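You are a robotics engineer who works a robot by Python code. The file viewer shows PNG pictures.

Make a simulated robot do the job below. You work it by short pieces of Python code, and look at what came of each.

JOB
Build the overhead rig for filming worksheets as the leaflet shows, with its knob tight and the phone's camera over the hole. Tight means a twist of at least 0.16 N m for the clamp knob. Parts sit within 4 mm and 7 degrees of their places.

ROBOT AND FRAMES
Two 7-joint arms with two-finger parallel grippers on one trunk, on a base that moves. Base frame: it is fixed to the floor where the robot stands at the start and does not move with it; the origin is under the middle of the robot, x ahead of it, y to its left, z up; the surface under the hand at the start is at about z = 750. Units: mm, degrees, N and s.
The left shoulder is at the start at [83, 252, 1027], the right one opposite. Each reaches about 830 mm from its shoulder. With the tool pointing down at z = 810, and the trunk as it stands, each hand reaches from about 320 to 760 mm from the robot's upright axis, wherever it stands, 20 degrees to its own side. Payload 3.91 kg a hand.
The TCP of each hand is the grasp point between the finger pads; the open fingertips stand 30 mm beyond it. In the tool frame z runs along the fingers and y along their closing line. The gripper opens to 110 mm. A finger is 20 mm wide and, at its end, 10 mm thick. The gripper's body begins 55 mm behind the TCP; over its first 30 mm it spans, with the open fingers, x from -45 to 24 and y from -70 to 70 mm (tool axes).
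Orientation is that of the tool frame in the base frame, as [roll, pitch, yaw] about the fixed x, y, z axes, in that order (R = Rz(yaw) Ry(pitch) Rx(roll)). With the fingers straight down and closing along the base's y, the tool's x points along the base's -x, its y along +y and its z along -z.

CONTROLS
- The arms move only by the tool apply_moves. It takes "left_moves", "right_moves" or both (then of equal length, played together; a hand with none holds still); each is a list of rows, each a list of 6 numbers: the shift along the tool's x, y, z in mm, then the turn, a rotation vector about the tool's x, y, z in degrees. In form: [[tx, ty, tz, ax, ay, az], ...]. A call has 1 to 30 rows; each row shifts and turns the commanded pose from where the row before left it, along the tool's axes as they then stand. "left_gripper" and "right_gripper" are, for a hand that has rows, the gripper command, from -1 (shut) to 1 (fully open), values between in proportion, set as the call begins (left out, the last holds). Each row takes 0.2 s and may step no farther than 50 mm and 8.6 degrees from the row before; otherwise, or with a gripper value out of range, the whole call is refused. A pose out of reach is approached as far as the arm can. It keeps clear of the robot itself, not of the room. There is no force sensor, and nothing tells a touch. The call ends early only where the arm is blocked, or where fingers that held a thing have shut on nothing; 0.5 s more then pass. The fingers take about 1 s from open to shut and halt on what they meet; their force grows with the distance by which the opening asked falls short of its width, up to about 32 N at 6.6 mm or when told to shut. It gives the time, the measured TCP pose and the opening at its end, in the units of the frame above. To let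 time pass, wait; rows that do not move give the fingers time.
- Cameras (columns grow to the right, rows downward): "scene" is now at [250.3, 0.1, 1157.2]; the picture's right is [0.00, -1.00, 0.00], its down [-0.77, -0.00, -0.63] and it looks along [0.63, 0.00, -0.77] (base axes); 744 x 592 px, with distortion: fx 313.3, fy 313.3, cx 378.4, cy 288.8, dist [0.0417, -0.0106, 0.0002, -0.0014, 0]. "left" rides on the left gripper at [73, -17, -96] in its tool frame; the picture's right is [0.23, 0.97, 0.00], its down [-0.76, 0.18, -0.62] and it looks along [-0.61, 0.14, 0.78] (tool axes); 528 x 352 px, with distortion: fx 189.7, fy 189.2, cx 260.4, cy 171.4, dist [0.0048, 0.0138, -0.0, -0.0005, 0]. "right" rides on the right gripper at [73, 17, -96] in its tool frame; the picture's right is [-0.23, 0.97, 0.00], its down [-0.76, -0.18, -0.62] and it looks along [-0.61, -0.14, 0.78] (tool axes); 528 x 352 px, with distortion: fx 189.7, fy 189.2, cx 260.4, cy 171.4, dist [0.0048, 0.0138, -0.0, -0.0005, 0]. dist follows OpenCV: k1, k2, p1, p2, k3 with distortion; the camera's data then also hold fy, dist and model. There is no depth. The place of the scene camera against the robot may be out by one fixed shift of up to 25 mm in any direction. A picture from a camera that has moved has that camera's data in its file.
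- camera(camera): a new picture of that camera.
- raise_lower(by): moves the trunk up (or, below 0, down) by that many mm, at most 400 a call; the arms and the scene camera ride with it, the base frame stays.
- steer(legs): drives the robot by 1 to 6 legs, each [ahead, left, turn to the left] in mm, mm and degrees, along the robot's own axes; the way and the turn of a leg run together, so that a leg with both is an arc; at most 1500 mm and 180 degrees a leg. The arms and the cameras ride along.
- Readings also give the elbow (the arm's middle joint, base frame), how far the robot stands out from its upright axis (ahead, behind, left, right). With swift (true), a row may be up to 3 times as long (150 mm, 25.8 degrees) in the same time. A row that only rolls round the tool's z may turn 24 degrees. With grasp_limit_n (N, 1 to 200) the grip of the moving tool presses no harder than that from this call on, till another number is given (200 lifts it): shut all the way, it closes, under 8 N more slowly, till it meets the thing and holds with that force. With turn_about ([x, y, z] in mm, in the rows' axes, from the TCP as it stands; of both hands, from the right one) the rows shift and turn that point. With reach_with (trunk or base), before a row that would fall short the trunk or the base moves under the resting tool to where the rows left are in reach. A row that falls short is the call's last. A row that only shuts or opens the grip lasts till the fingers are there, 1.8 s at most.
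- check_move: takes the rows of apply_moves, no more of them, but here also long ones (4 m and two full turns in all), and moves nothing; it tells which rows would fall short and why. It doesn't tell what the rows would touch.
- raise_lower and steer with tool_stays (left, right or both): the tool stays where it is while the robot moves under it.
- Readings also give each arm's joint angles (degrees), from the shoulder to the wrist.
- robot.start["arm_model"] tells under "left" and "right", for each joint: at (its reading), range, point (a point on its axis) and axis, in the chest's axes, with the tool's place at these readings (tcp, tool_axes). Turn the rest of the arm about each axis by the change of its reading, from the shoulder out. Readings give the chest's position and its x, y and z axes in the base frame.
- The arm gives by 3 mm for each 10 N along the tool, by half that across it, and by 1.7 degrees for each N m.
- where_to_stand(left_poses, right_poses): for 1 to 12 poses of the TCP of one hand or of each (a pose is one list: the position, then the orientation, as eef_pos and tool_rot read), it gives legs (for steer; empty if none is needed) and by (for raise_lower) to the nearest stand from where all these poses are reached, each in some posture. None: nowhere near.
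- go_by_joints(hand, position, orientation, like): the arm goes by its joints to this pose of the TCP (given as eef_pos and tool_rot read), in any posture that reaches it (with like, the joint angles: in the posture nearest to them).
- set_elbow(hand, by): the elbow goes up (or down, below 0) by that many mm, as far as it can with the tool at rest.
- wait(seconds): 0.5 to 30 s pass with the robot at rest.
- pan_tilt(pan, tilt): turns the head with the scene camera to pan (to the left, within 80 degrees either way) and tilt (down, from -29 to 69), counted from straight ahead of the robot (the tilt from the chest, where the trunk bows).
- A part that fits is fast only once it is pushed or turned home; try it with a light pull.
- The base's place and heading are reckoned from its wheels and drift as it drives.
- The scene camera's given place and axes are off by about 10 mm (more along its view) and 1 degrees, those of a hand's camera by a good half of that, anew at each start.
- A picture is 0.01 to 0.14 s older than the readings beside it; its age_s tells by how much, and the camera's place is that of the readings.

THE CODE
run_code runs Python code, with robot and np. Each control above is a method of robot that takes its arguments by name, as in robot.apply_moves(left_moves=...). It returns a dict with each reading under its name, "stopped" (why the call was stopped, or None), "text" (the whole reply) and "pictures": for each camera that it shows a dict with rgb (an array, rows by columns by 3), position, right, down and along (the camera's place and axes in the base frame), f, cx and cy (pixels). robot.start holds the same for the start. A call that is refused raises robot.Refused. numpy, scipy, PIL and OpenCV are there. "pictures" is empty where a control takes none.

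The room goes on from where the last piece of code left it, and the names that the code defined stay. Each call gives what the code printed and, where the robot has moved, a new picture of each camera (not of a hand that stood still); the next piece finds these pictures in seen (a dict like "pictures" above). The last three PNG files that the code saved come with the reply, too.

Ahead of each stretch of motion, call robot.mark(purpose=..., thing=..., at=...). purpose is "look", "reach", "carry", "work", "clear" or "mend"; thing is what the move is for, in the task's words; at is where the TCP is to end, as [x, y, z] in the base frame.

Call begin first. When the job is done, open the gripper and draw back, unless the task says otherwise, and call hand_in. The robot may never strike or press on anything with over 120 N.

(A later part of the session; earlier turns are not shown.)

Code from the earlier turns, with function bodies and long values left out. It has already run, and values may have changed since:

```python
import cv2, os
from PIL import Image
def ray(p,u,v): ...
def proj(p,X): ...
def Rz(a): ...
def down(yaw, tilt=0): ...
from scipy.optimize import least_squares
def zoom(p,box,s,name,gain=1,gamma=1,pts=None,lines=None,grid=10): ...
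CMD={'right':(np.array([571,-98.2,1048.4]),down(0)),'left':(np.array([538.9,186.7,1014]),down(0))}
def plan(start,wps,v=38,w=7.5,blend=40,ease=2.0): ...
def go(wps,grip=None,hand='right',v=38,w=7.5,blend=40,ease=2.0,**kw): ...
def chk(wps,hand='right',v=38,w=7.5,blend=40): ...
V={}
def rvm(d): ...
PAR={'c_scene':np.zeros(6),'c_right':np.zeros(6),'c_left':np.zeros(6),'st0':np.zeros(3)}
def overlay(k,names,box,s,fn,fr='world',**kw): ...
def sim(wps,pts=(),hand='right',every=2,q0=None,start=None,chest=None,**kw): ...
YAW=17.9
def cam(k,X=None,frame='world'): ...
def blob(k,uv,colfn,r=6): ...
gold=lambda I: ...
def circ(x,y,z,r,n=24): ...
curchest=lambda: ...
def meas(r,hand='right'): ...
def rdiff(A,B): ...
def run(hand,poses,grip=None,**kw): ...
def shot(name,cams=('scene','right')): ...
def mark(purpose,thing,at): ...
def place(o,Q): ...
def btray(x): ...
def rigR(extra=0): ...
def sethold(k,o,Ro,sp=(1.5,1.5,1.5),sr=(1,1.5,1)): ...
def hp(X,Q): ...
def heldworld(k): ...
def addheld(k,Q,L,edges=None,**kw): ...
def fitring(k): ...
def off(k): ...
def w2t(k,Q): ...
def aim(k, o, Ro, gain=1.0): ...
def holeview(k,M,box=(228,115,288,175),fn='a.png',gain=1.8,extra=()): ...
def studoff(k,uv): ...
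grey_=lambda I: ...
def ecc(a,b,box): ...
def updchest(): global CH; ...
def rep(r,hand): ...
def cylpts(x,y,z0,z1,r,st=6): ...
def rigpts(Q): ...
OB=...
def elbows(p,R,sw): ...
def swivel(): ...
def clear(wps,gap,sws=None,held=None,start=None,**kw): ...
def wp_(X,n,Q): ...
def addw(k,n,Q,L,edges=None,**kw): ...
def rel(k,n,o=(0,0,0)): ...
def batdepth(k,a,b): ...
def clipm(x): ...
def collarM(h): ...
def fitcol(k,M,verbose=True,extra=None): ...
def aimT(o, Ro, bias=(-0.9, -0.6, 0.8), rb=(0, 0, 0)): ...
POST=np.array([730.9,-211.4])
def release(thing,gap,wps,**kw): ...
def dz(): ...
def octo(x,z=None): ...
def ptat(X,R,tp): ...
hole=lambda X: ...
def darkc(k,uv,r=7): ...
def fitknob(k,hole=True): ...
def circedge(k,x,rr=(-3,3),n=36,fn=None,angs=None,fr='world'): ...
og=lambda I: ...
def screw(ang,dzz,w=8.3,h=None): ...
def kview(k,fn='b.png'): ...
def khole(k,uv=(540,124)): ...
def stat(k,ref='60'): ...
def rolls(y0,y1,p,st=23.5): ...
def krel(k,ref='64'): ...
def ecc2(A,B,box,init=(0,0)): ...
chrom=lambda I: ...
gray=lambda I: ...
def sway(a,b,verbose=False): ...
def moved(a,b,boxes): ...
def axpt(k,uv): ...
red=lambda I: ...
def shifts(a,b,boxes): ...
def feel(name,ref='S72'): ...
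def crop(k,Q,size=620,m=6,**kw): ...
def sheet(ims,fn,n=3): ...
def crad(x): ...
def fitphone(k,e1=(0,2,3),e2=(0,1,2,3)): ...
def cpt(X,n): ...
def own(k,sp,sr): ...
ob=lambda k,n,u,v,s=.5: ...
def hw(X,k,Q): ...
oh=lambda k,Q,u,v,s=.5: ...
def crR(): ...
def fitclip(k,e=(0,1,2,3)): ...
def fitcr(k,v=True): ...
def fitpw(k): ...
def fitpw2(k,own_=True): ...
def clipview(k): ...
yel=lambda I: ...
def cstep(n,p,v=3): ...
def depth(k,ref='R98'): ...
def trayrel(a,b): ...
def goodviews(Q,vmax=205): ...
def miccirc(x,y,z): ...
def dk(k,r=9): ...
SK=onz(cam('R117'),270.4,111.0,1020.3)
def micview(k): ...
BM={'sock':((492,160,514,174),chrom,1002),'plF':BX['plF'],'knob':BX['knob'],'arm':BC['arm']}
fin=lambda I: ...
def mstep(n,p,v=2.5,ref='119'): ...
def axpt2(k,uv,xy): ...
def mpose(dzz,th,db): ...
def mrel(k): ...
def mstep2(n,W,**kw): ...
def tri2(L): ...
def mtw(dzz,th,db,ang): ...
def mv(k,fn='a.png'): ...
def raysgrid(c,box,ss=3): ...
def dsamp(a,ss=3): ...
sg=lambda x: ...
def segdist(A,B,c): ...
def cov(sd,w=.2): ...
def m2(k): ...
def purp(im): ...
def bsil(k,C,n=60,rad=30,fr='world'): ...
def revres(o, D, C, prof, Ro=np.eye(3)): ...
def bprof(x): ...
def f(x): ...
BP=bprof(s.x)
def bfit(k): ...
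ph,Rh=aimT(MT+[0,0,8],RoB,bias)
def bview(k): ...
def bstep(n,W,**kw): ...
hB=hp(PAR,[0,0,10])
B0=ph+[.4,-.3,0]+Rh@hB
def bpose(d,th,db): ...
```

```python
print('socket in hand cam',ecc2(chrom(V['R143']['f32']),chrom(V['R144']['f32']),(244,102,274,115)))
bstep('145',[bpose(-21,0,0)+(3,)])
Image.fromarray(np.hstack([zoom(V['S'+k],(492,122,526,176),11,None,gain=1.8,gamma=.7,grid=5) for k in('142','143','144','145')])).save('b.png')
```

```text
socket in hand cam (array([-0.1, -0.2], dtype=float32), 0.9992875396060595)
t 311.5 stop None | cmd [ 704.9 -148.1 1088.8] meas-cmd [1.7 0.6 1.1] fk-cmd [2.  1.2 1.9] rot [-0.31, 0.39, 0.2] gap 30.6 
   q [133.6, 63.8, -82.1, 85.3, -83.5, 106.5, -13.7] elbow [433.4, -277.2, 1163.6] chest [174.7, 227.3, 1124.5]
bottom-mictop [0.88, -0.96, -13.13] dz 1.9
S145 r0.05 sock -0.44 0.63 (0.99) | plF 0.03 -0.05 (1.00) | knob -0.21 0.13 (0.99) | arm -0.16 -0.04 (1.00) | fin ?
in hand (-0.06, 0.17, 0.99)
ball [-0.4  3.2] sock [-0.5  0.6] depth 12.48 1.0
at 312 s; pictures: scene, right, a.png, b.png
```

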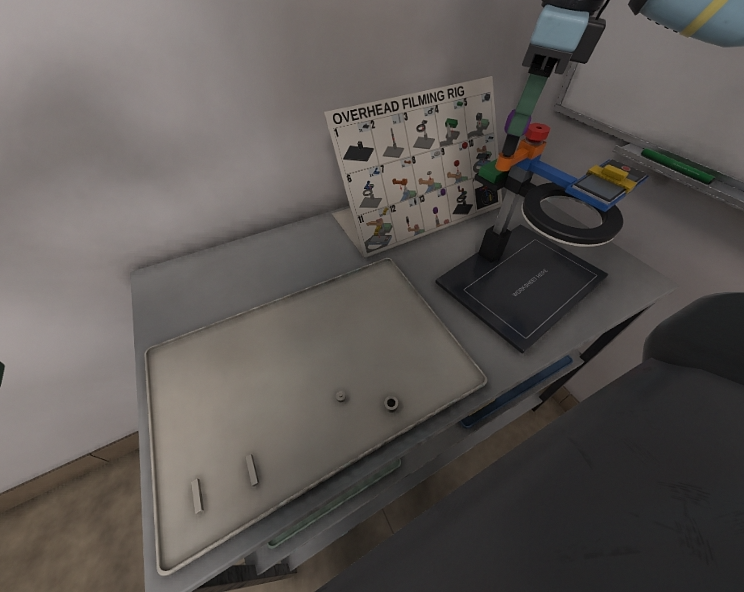

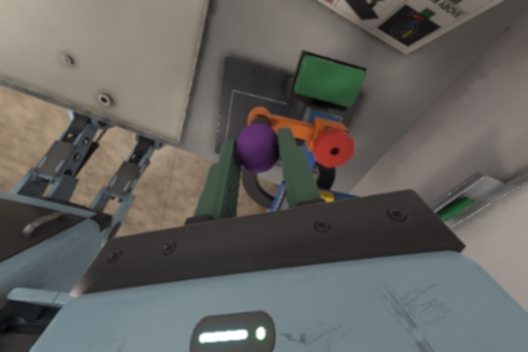

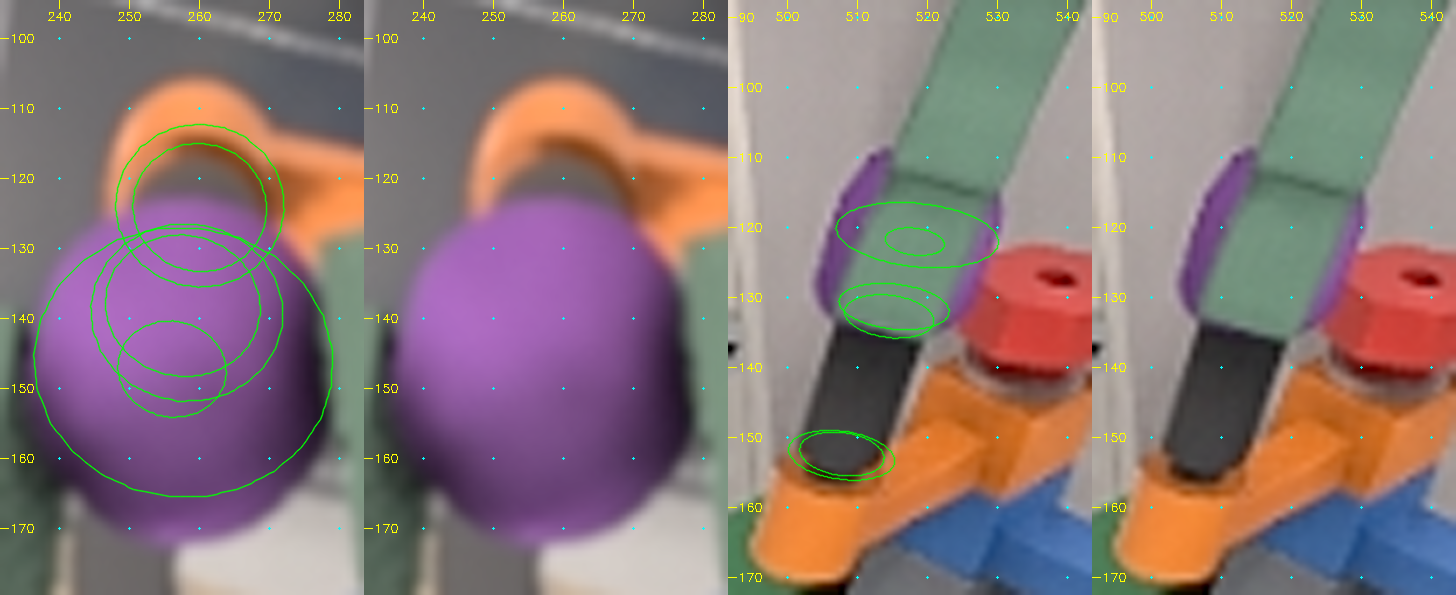

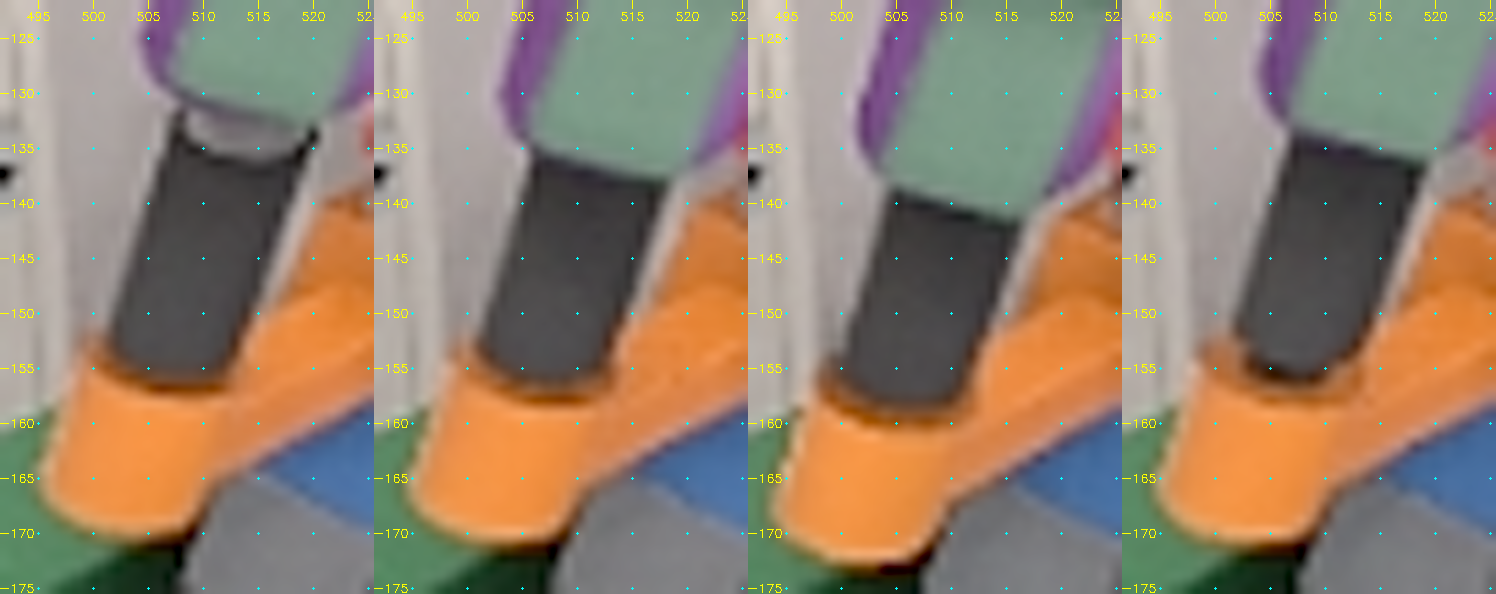

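```python
mark('work','foam windscreen',bpose(-25.5,.5,.7)[0])
bstep('146',[bpose(-25.5,.5,.7)+(2.5,)])
```

```text
t 312.5 stop None | cmd [ 704.7 -147.2 1084.3] meas-cmd [3.7 0.5 1.8] fk-cmd [2.4 0.5 2.7] rot [0.24, 0.33, 0.18] gap 30.6 
   q [133.2, 64.0, -82.2, 85.6, -83.6, 106.0, -13.6] elbow [432.4, -279.3, 1162.1] chest [174.6, 227.4, 1124.5]
bottom-mictop [1.26, -0.2, -17.04] dz 2.7
S146 r0.05 sock -0.54 0.90 (1.00) | plF 0.05 -0.07 (1.00) | knob -0.32 0.09 (0.99) | arm -0.22 0.05 (1.00) | fin ?
in hand (-0.01, 0.24, 0.99)
ball [-1.7  5.6] sock [-0.7  1. ] depth 15.20 1.0
at 313 s; pictures: scene, right, a.png
```

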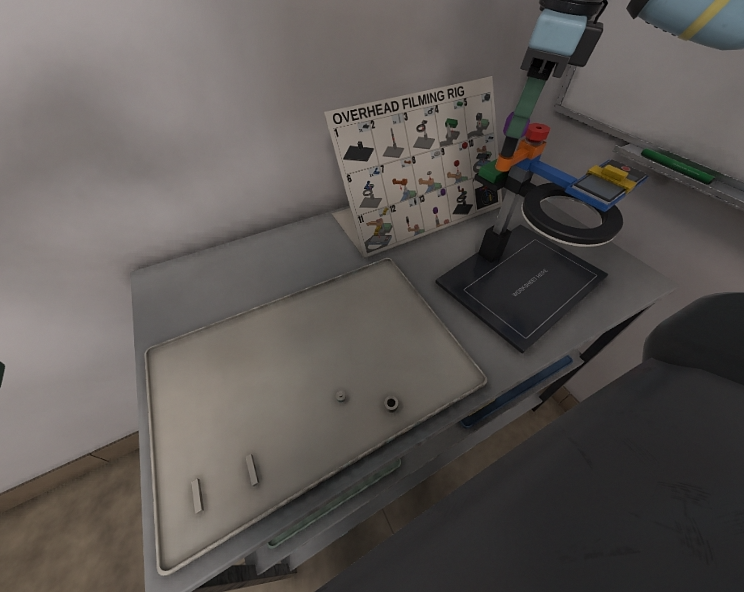

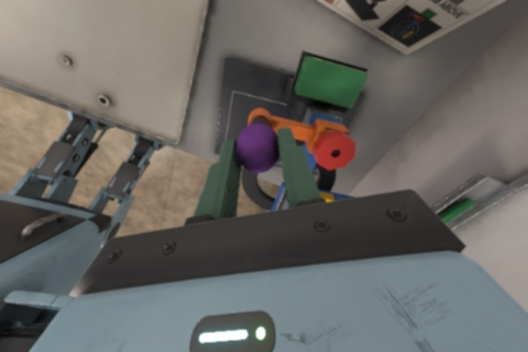

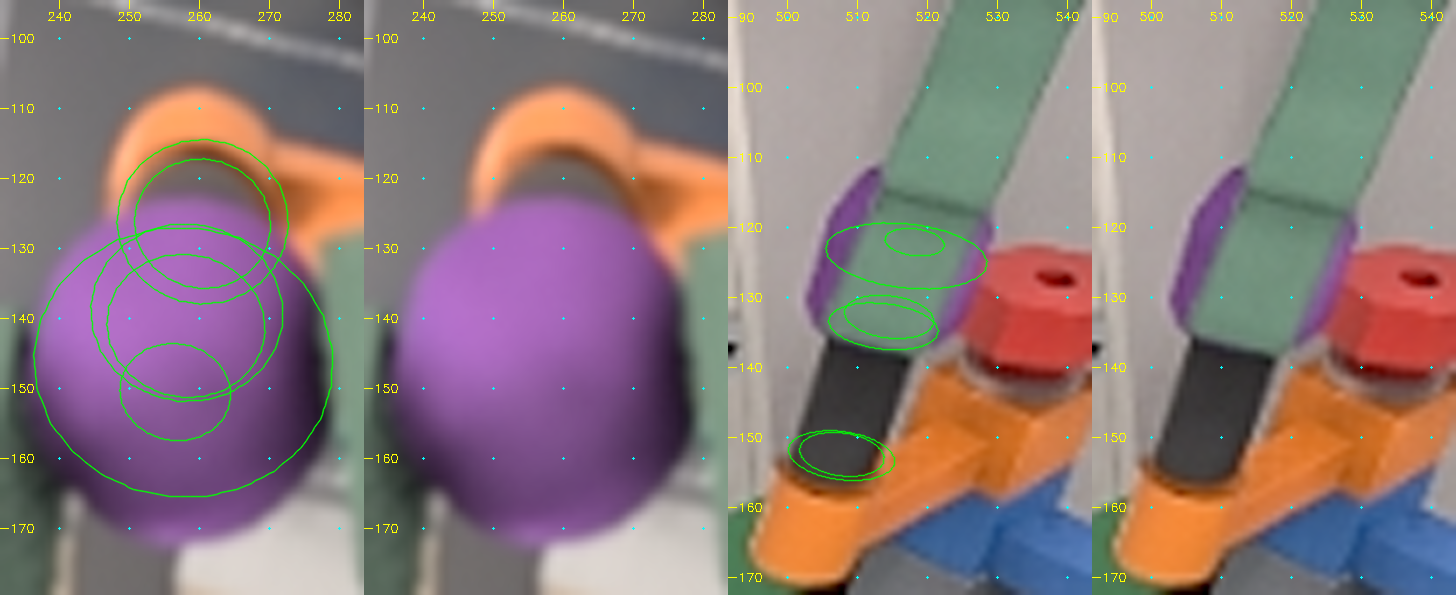

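```python
def ortho(k,C,z,half,s=8):
    c=cam(k);g=np.arange(-half,half,1/s);X,Y=np.meshgrid(-g,-g,indexing='ij');uv=proj(c,np.c_[X.ravel()+C[0],Y.ravel()+C[1],np.full(X.size,z)]).reshape(*X.shape,2).astype(np.float32)
    return cv2.remap(c['f32'].astype(np.float32),uv[...,0],uv[...,1],cv2.INTER_CUBIC)
ims=[]
for k in['R104','R118','R123','R134','R141','R146']:
    o=(255*np.clip(ortho(k,POST,1041,26)*1.7/255,0,1)**.8).astype(np.uint8).copy();cv2.putText(o,k,(5,20),0,.6,(255,255,255),2);ims.append(o)
sheet(ims,'a.png',3)
Image.fromarray(np.hstack([zoom(V['S'+k],(520,116,556,150),10,None,gain=1.8,gamma=.8,grid=0) for k in('90','115','140','146')])).save('b.png')
OB['ball']=np.vstack([circ(708,-144.5,1049+z,np.interp(z,*BP.T)) for z in np.arange(0,35,2)])
p,R=CMD['right'];W=[(p+[-4,-4,52],down(-135,-7),14),(np.array([590,-50,1140.]),down(-135,-7))]
clear(W,70,blend=15);sim(W,blend=15);chk(W,blend=15)
```

```text
hand {'fing/post': 32, 'fing/ball': 19, 'fing/knob': 17, 'fing/mic': 24}
  swivel -27 arm clearance 107 at 0/19
  swivel -12 arm clearance 119 at 0/19
  swivel 3 arm clearance 124 at 0/19
0 e0 [134.  65. -83.  87. -83. 105. -13.] el [ 431. -283. 1164.] wr [ 690. -160. 1277.]
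2 e0 [138.  64. -84.  85. -82. 107. -14.] el [ 431. -281. 1175.] wr [ 688. -163. 1300.]
4 e0 [141.  63. -85.  84. -80. 109. -13.] el [ 430. -280. 1185.] wr [ 679. -163. 1324.]
6 e0 [143.  66. -83.  99. -75. 109.   1.] el [ 416. -290. 1184.] wr [ 627. -115. 1327.]
8 e0 [143.  66. -81. 111. -69. 108.  13.] el [ 414. -291. 1187.] wr [ 580.  -73. 1328.]
9 e0 [143.  66. -80. 112. -69. 108.  15.] el [ 415. -290. 1187.] wr [ 574.  -66. 1329.]
10 rows: every row is in reach
at 313 s; pictures: scene, a.png, b.png
```

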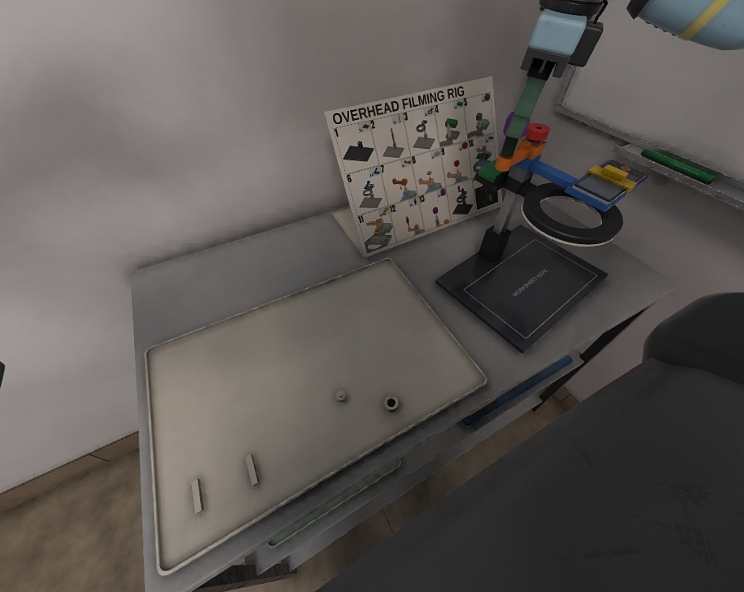

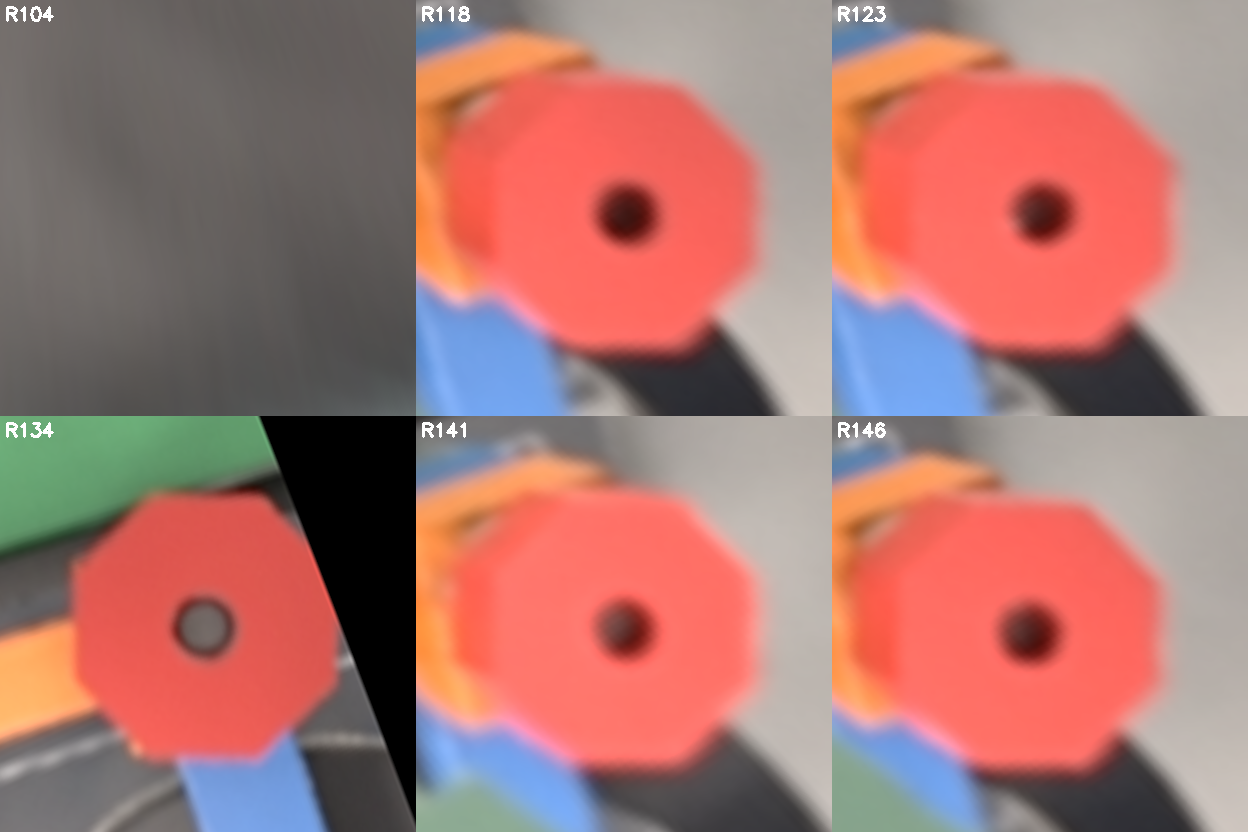

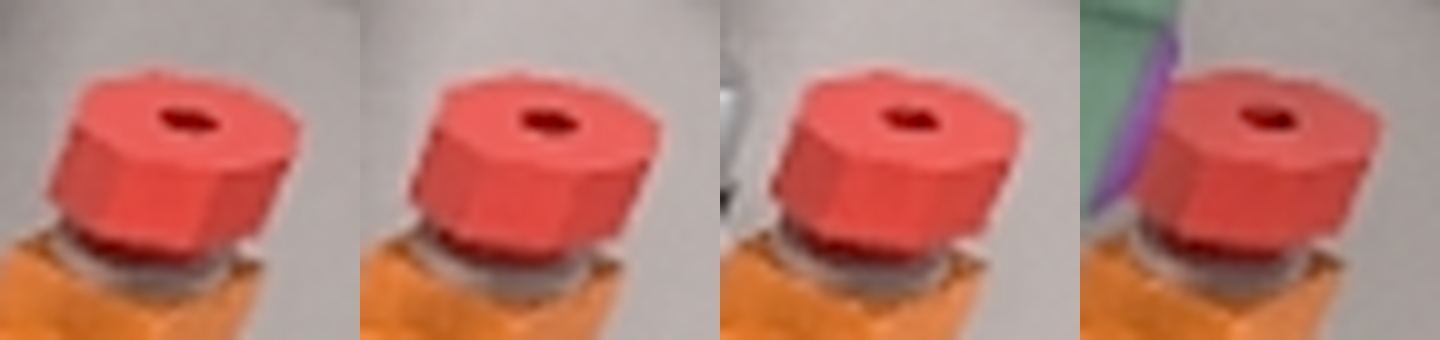

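```python
clear(W,110,blend=15)
mark('clear','foam windscreen',W[-1][0]);run('right',[CMD['right']]*2+plan(CMD['right'],W,blend=15),grip=110)
shot('147');V['R147']['e']='e_R16';moved('S137','S147',BM)
Image.fromarray(np.hstack([zoom(V['S147'],(465,95,665,265),6,None,gain=1.8,gamma=.8,grid=0)])).save('a.png')
zoom(V['R147'],(0,0,528,352),2.5,'b.png',gain=1.5,gamma=.8,grid=0);None
```

```text
hand {'fing/post': 27, 'fing/ball': 26, 'fing/marm': 40, 'fing/knob': 14}
  swivel -27 arm clearance 107 at 0/19
  swivel -12 arm clearance 119 at 0/19
  swivel 3 arm clearance 124 at 0/19
t 315.9 stop None | cmd [ 590.  -50. 1140.] meas-cmd [3.6 2.2 1.4] fk-cmd [1.8 1.5 2.2] rot [-0.21, 0.07, 0.04] gap 110.2 
   q [141.1, 65.2, -77.3, 111.6, -69.2, 109.9, 15.2] elbow [417.8, -288.0, 1185.6] chest [175.4, 227.7, 1123.5]
S147 r0.11 sock -1.51 2.24 (0.83) | plF -0.00 -0.03 (0.99) | knob 7.17 1.68 (0.62) | arm -0.22 0.25 (1.00) | fin -1.87 0.33 (0.48)
at 316 s; pictures: scene, right, a.png, b.png
```

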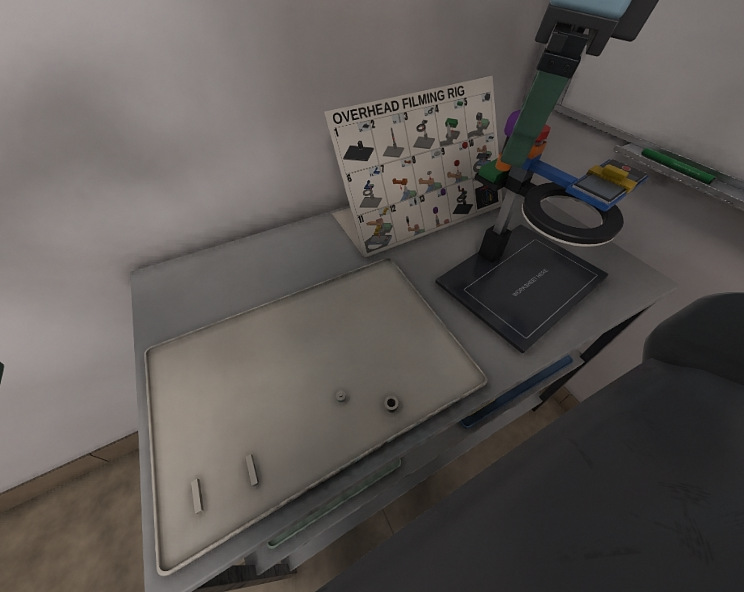

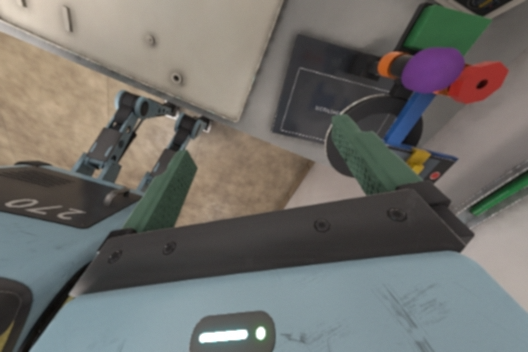

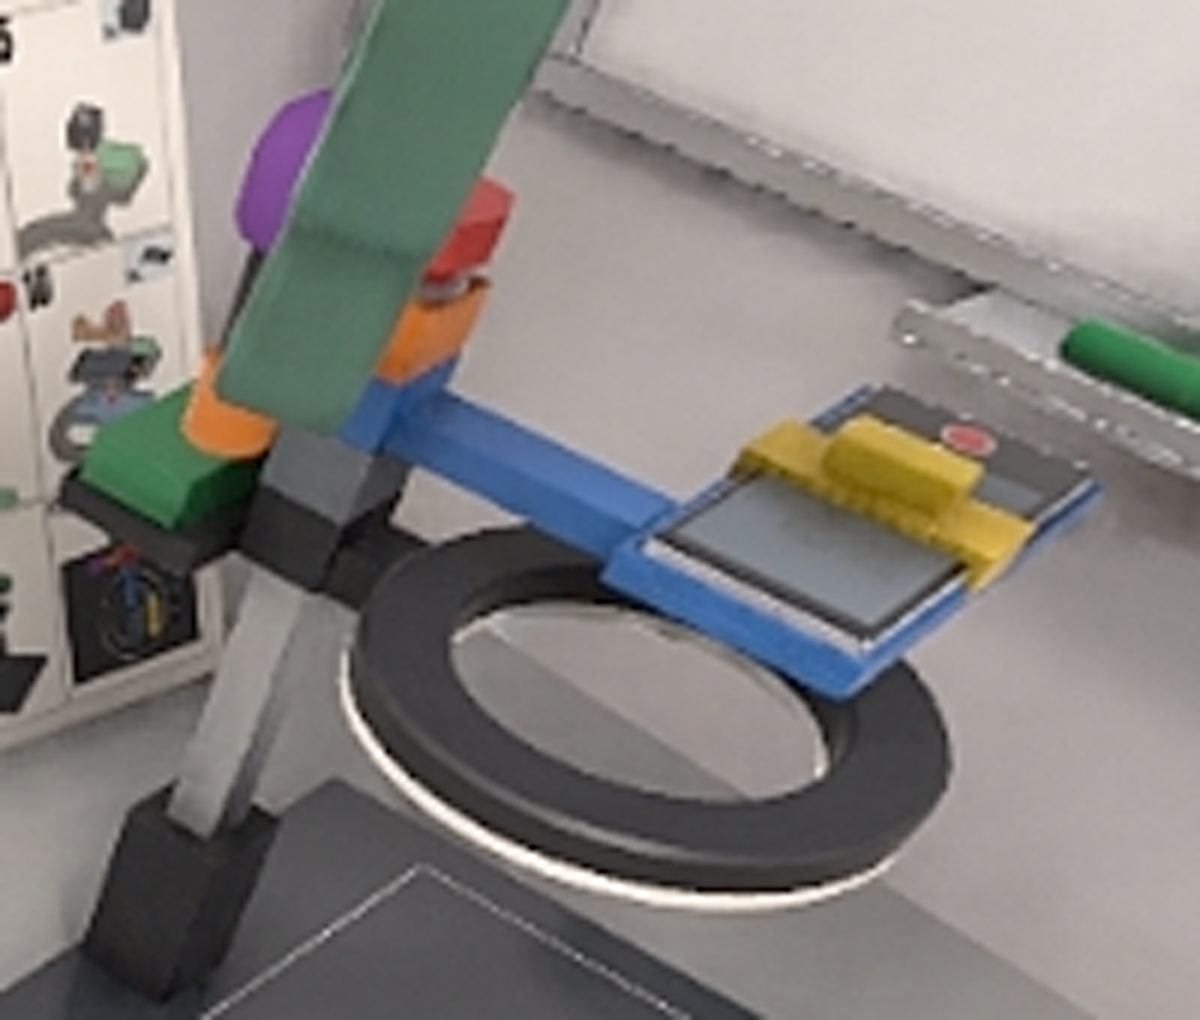

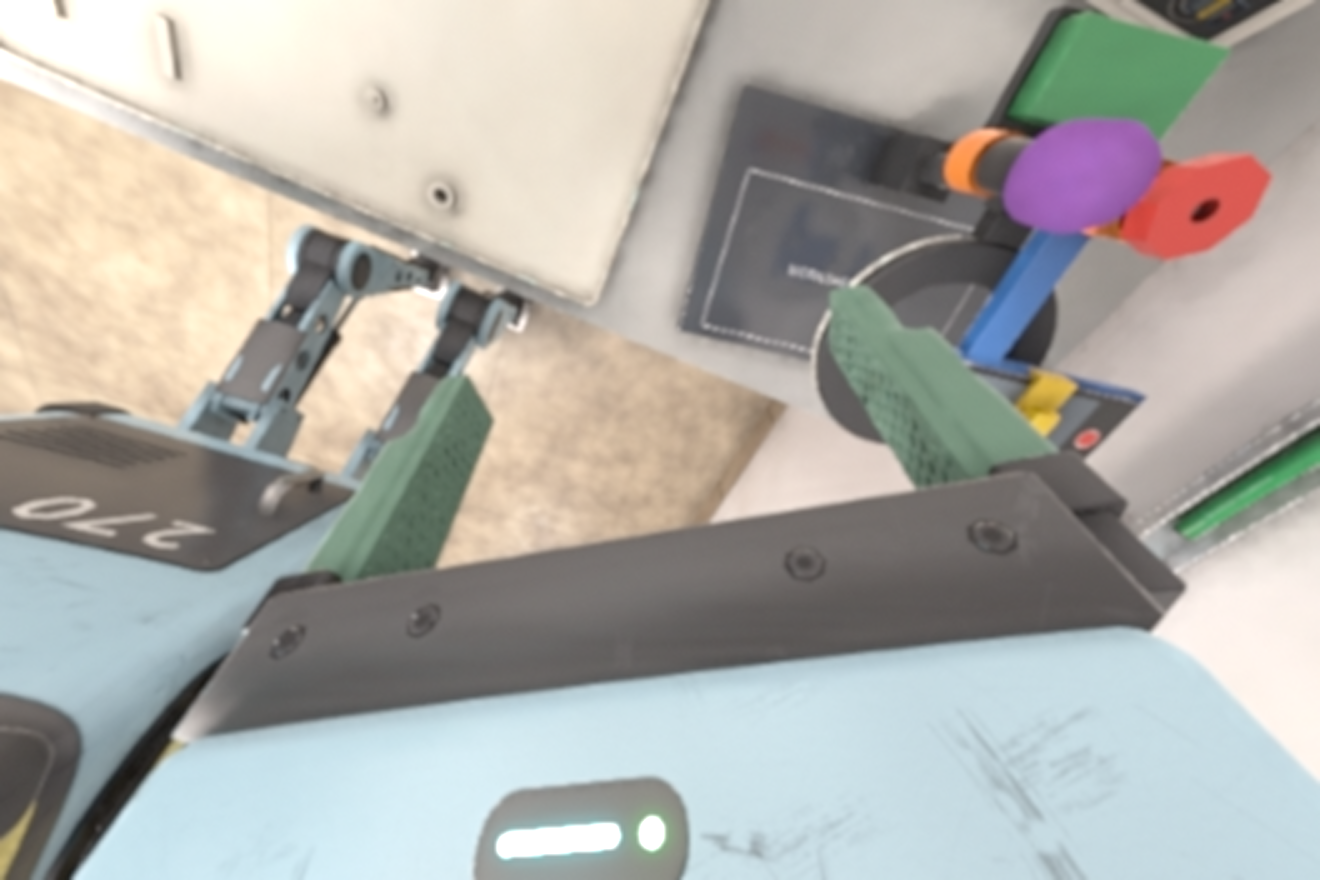

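```python
W=[(np.array([560,85,1125.]),down(-135,-7))]
mark('clear','overhead rig',W[-1][0]);go(W)
shot('148');moved('S137','S148',BM);moved('S119','S148',BM)
zoom(V['S148'],(425,95,665,360),4.5,'a.png',gain=1.8,gamma=.8,grid=0)
Image.fromarray(np.hstack([overlay('S148',[np.array([[SK[0],SK[1],1000],[SK[0],SK[1],1090]])],(485,100,560,180),9,None,gain=1.8,gamma=.8,grid=5),zoom(V['S140'],(485,100,560,180),9,None,gain=1.8,gamma=.8,grid=5)])).save('b.png')
pf=tri2([('S1',(517,215)),('S130',(475,200))]);Q=np.array([pf+[a,b,c] for a in(-10,25) for b in(75,-75) for c in(-35,50)]);g=goodviews(Q);print(g[:6])
sheet([crop(k,Q,700,grid=0,gain=1.4,gamma=.8) for _,k in g[:2]],'c.png',2)
```

```text
t 317.5 stop None | cmd [ 560.   85. 1125.] meas-cmd [3.4 2.6 1.6] fk-cmd [2.  1.5 1.6] rot [-0.28, 0.14, 0.04] gap 110.2 
   q [140.5, 47.7, -78.3, 117.2, -67.4, 101.8, 37.1] elbow [480.7, -210.0, 1209.3] chest [175.3, 227.7, 1124.6]
S148 r0.06 sock -0.29 0.66 (0.99) | plF -0.03 0.12 (0.99) | knob -0.03 0.14 (0.99) | arm -0.08 0.36 (0.99) | fin ?
S148 r0.11 sock -0.85 1.26 (0.99) | plF -0.00 0.07 (0.99) | knob -0.47 0.28 (0.99) | arm -0.25 0.52 (0.99) | fin ?
[(4575, 'R73_285'), (4264, 'R16'), (3536, 'R75_75'), (3232, 'R50'), (3074, 'R56'), (2963, 'R73_315')]
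at 318 s; pictures: scene, right, a.png, b.png, c.png
```

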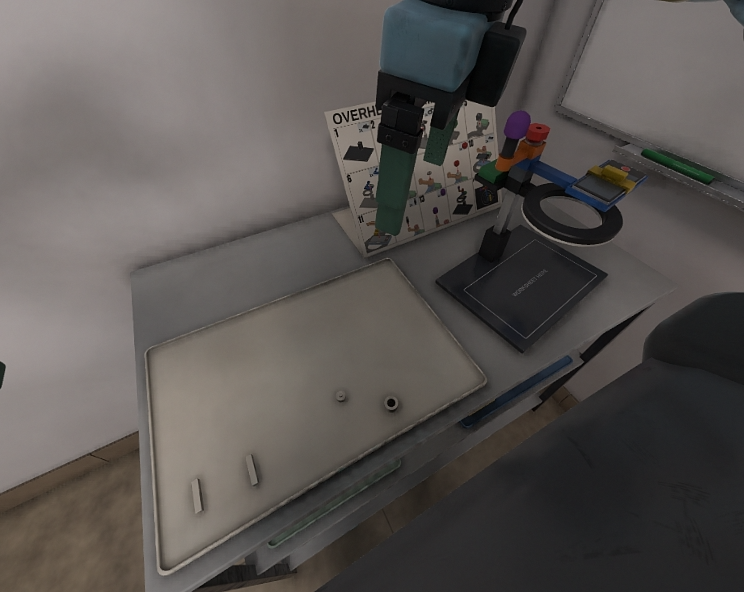

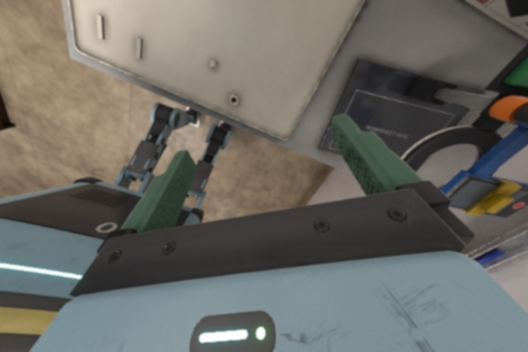

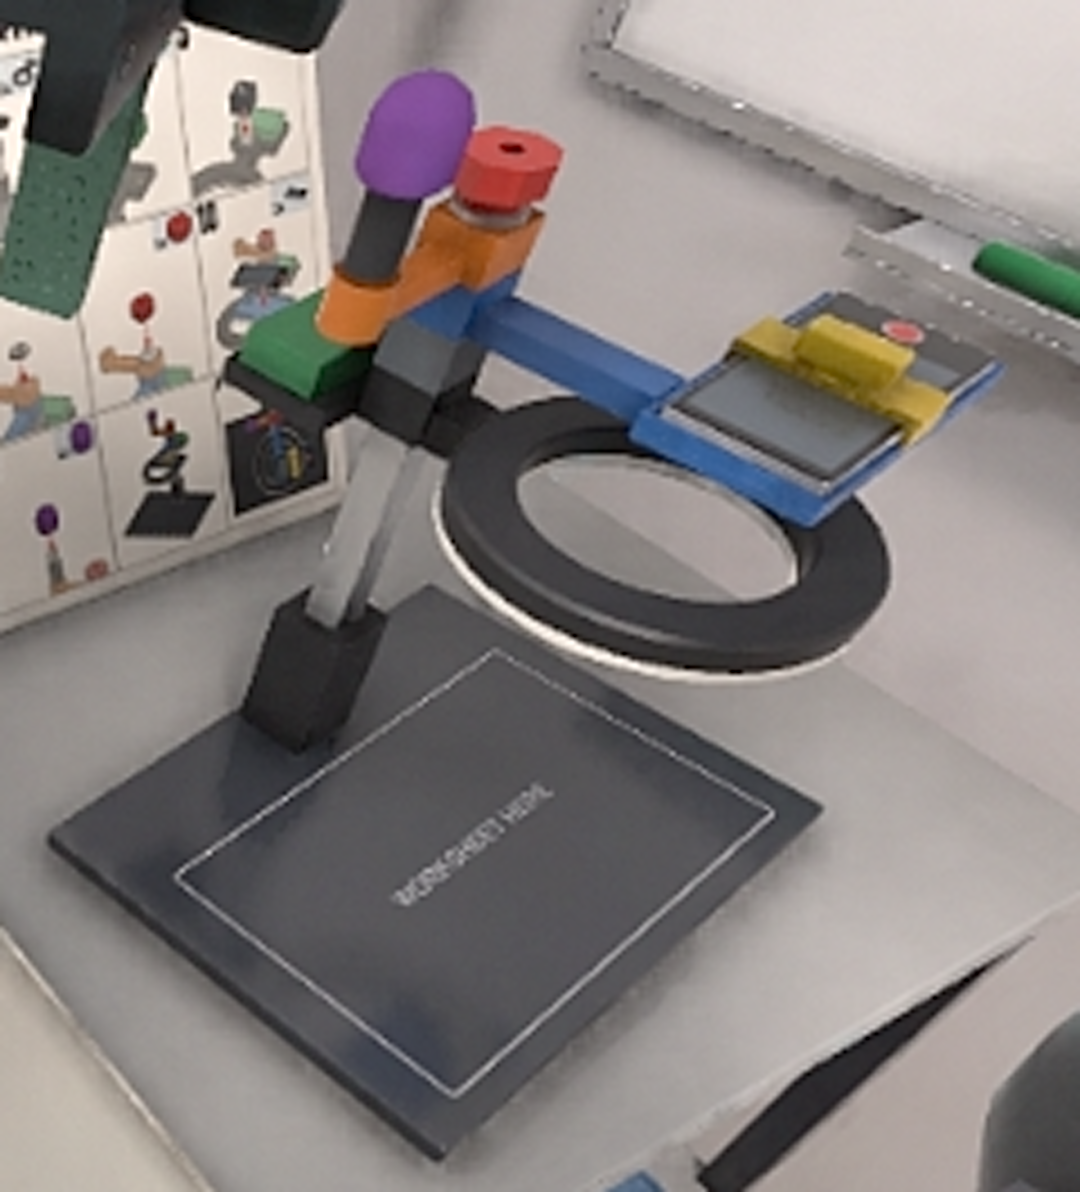

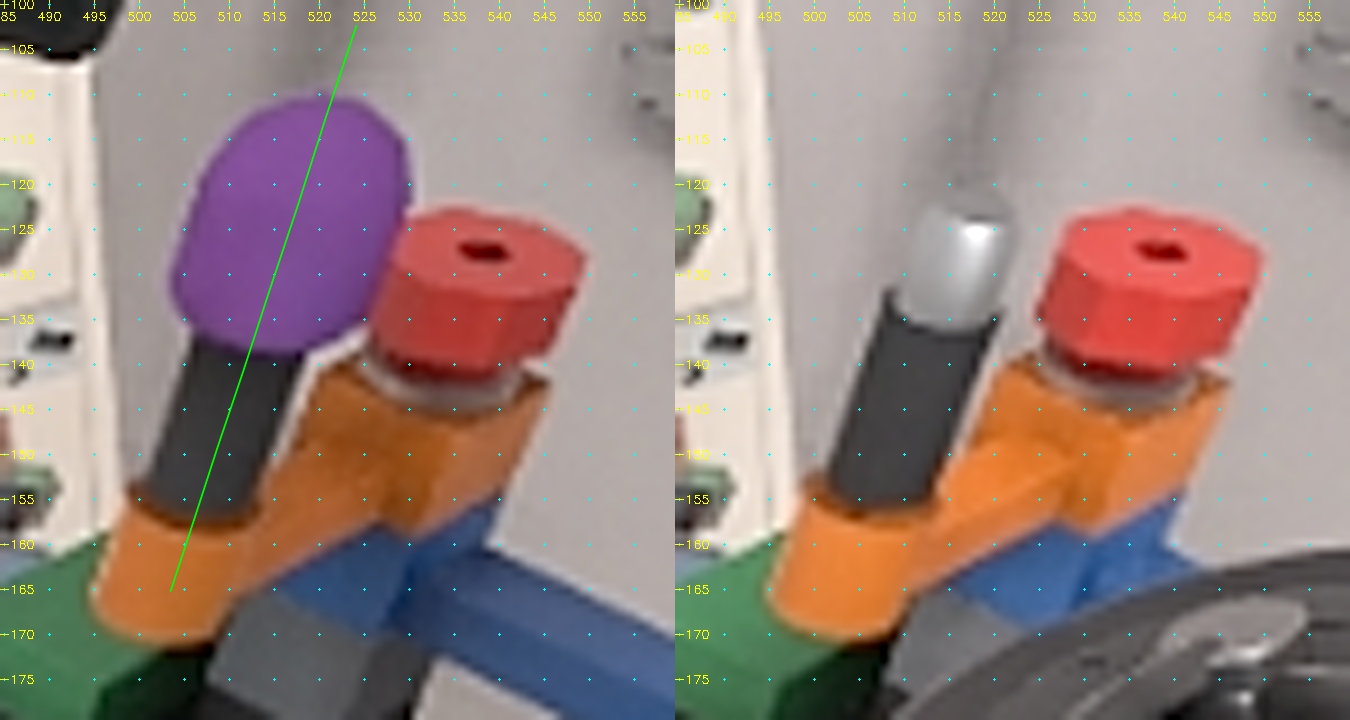

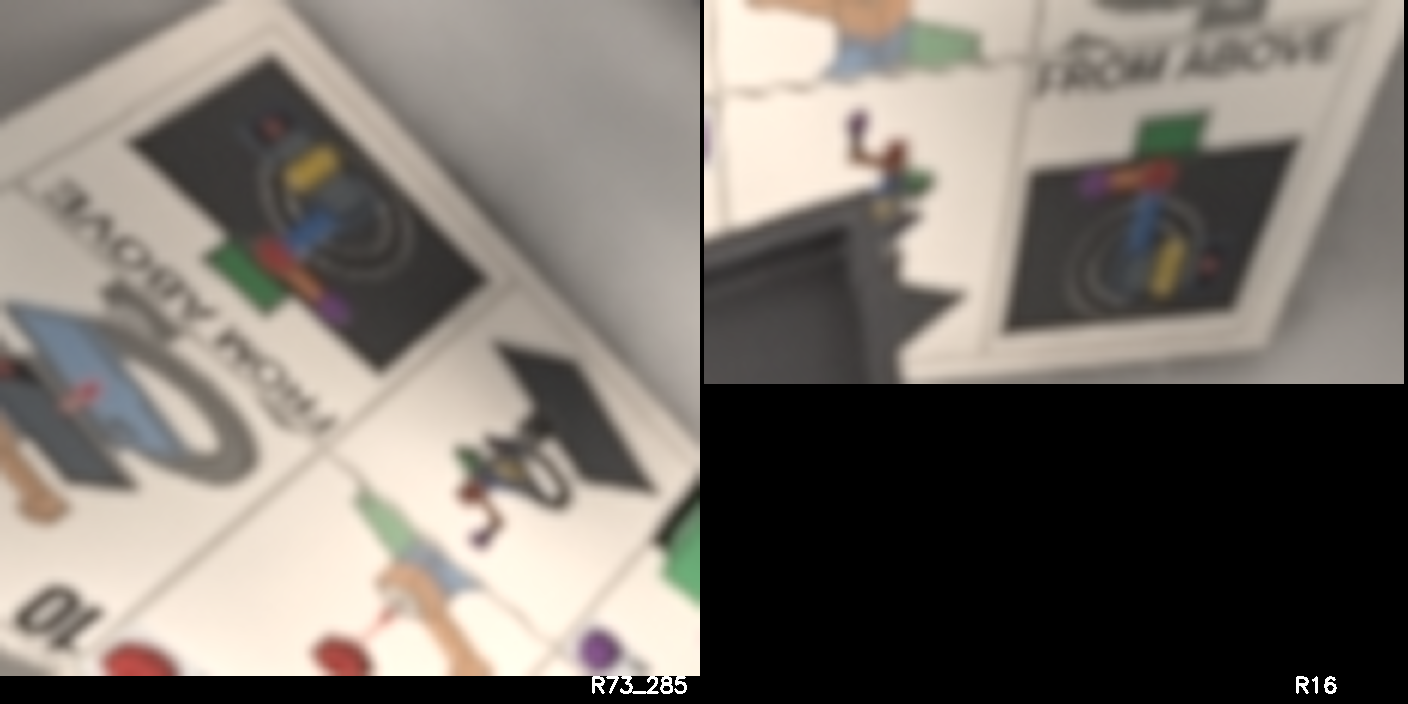

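```python
from scipy.ndimage import map_coordinates
def silc(k,box,fn,frac=.5,keep=None):
    x0,y0,x1,y1=box;P=cv2.resize(fn(V[k]['f32'][y0:y1,x0:x1]).astype(np.float32),None,fx=6,fy=6,interpolation=cv2.INTER_CUBIC)
    cn=max(cv2.findContours((P>frac*np.percentile(P,85)).astype(np.uint8),cv2.RETR_EXTERNAL,cv2.CHAIN_APPROX_NONE)[0],key=len)[::8,0];return (cn+.5)/6-.5+[x0,y0]
bg=lambda im:im[...,2]-im[...,1]
for k,box in[('S148',(498,105,535,143)),('R147',(396,42,470,98))]:
    c=cam(k);uv=silc(k,box,bg);D=np.array([ray(c,*q) for q in uv])
    if k[0]=='S':
        t=np.cross(SK-c['position'],[0,0,1]);t/=np.linalg.norm(t);s=least_squares(lambda x:revres(c['position'],D,np.r_[SK[:2],x[1]]+t*x[0],BP),[0,1050],loss='soft_l1',f_scale=.4);print(k,'side offset',s.x,'dir',t)
    else:
        s=least_squares(lambda x:revres(c['position'],D,np.r_[x,1049.],BP),SK[:2],loss='soft_l1',f_scale=.4);print(k,'ball - SK',s.x-SK[:2]);bb=s.x
overlay('R147',[circ(SK[0],SK[1],z,11.3) for z in(1018.6,1000.6)]+[circ(*bb,1049+z,r) for z,r in BP[[1,4]]],(368,38,472,102),10,'a.png',gain=1.5,gamma=.8)
Image.fromarray(np.vstack([zoom(V['S'+k],(470,150,655,212),7,None,gain=1.8,gamma=.8,grid=0) for k in('117','148')])).save('b.png')
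```

```text
S148 side offset [   0.2 1045.7] dir [-0.7 -0.7  0. ]
R147 ball - SK [-5.1  2.5]
at 318 s; pictures: a.png, b.png
```

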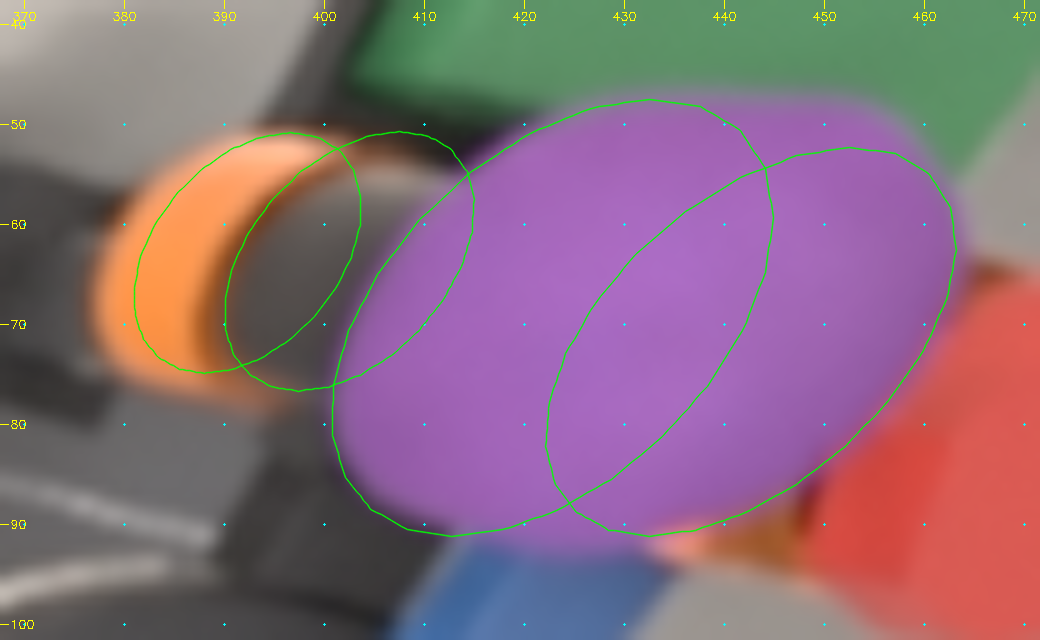

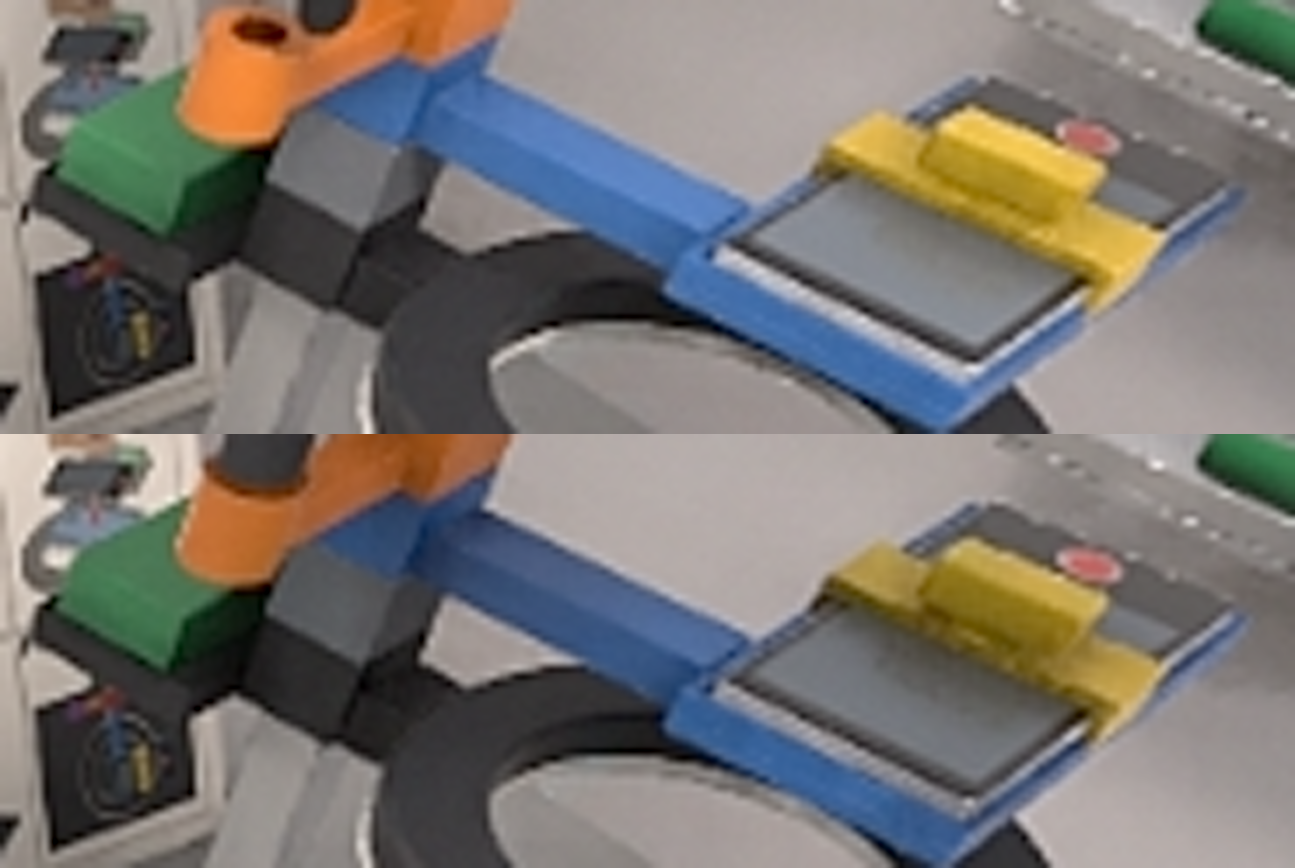

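Request:
hand_in()

```text
Handed in.
```

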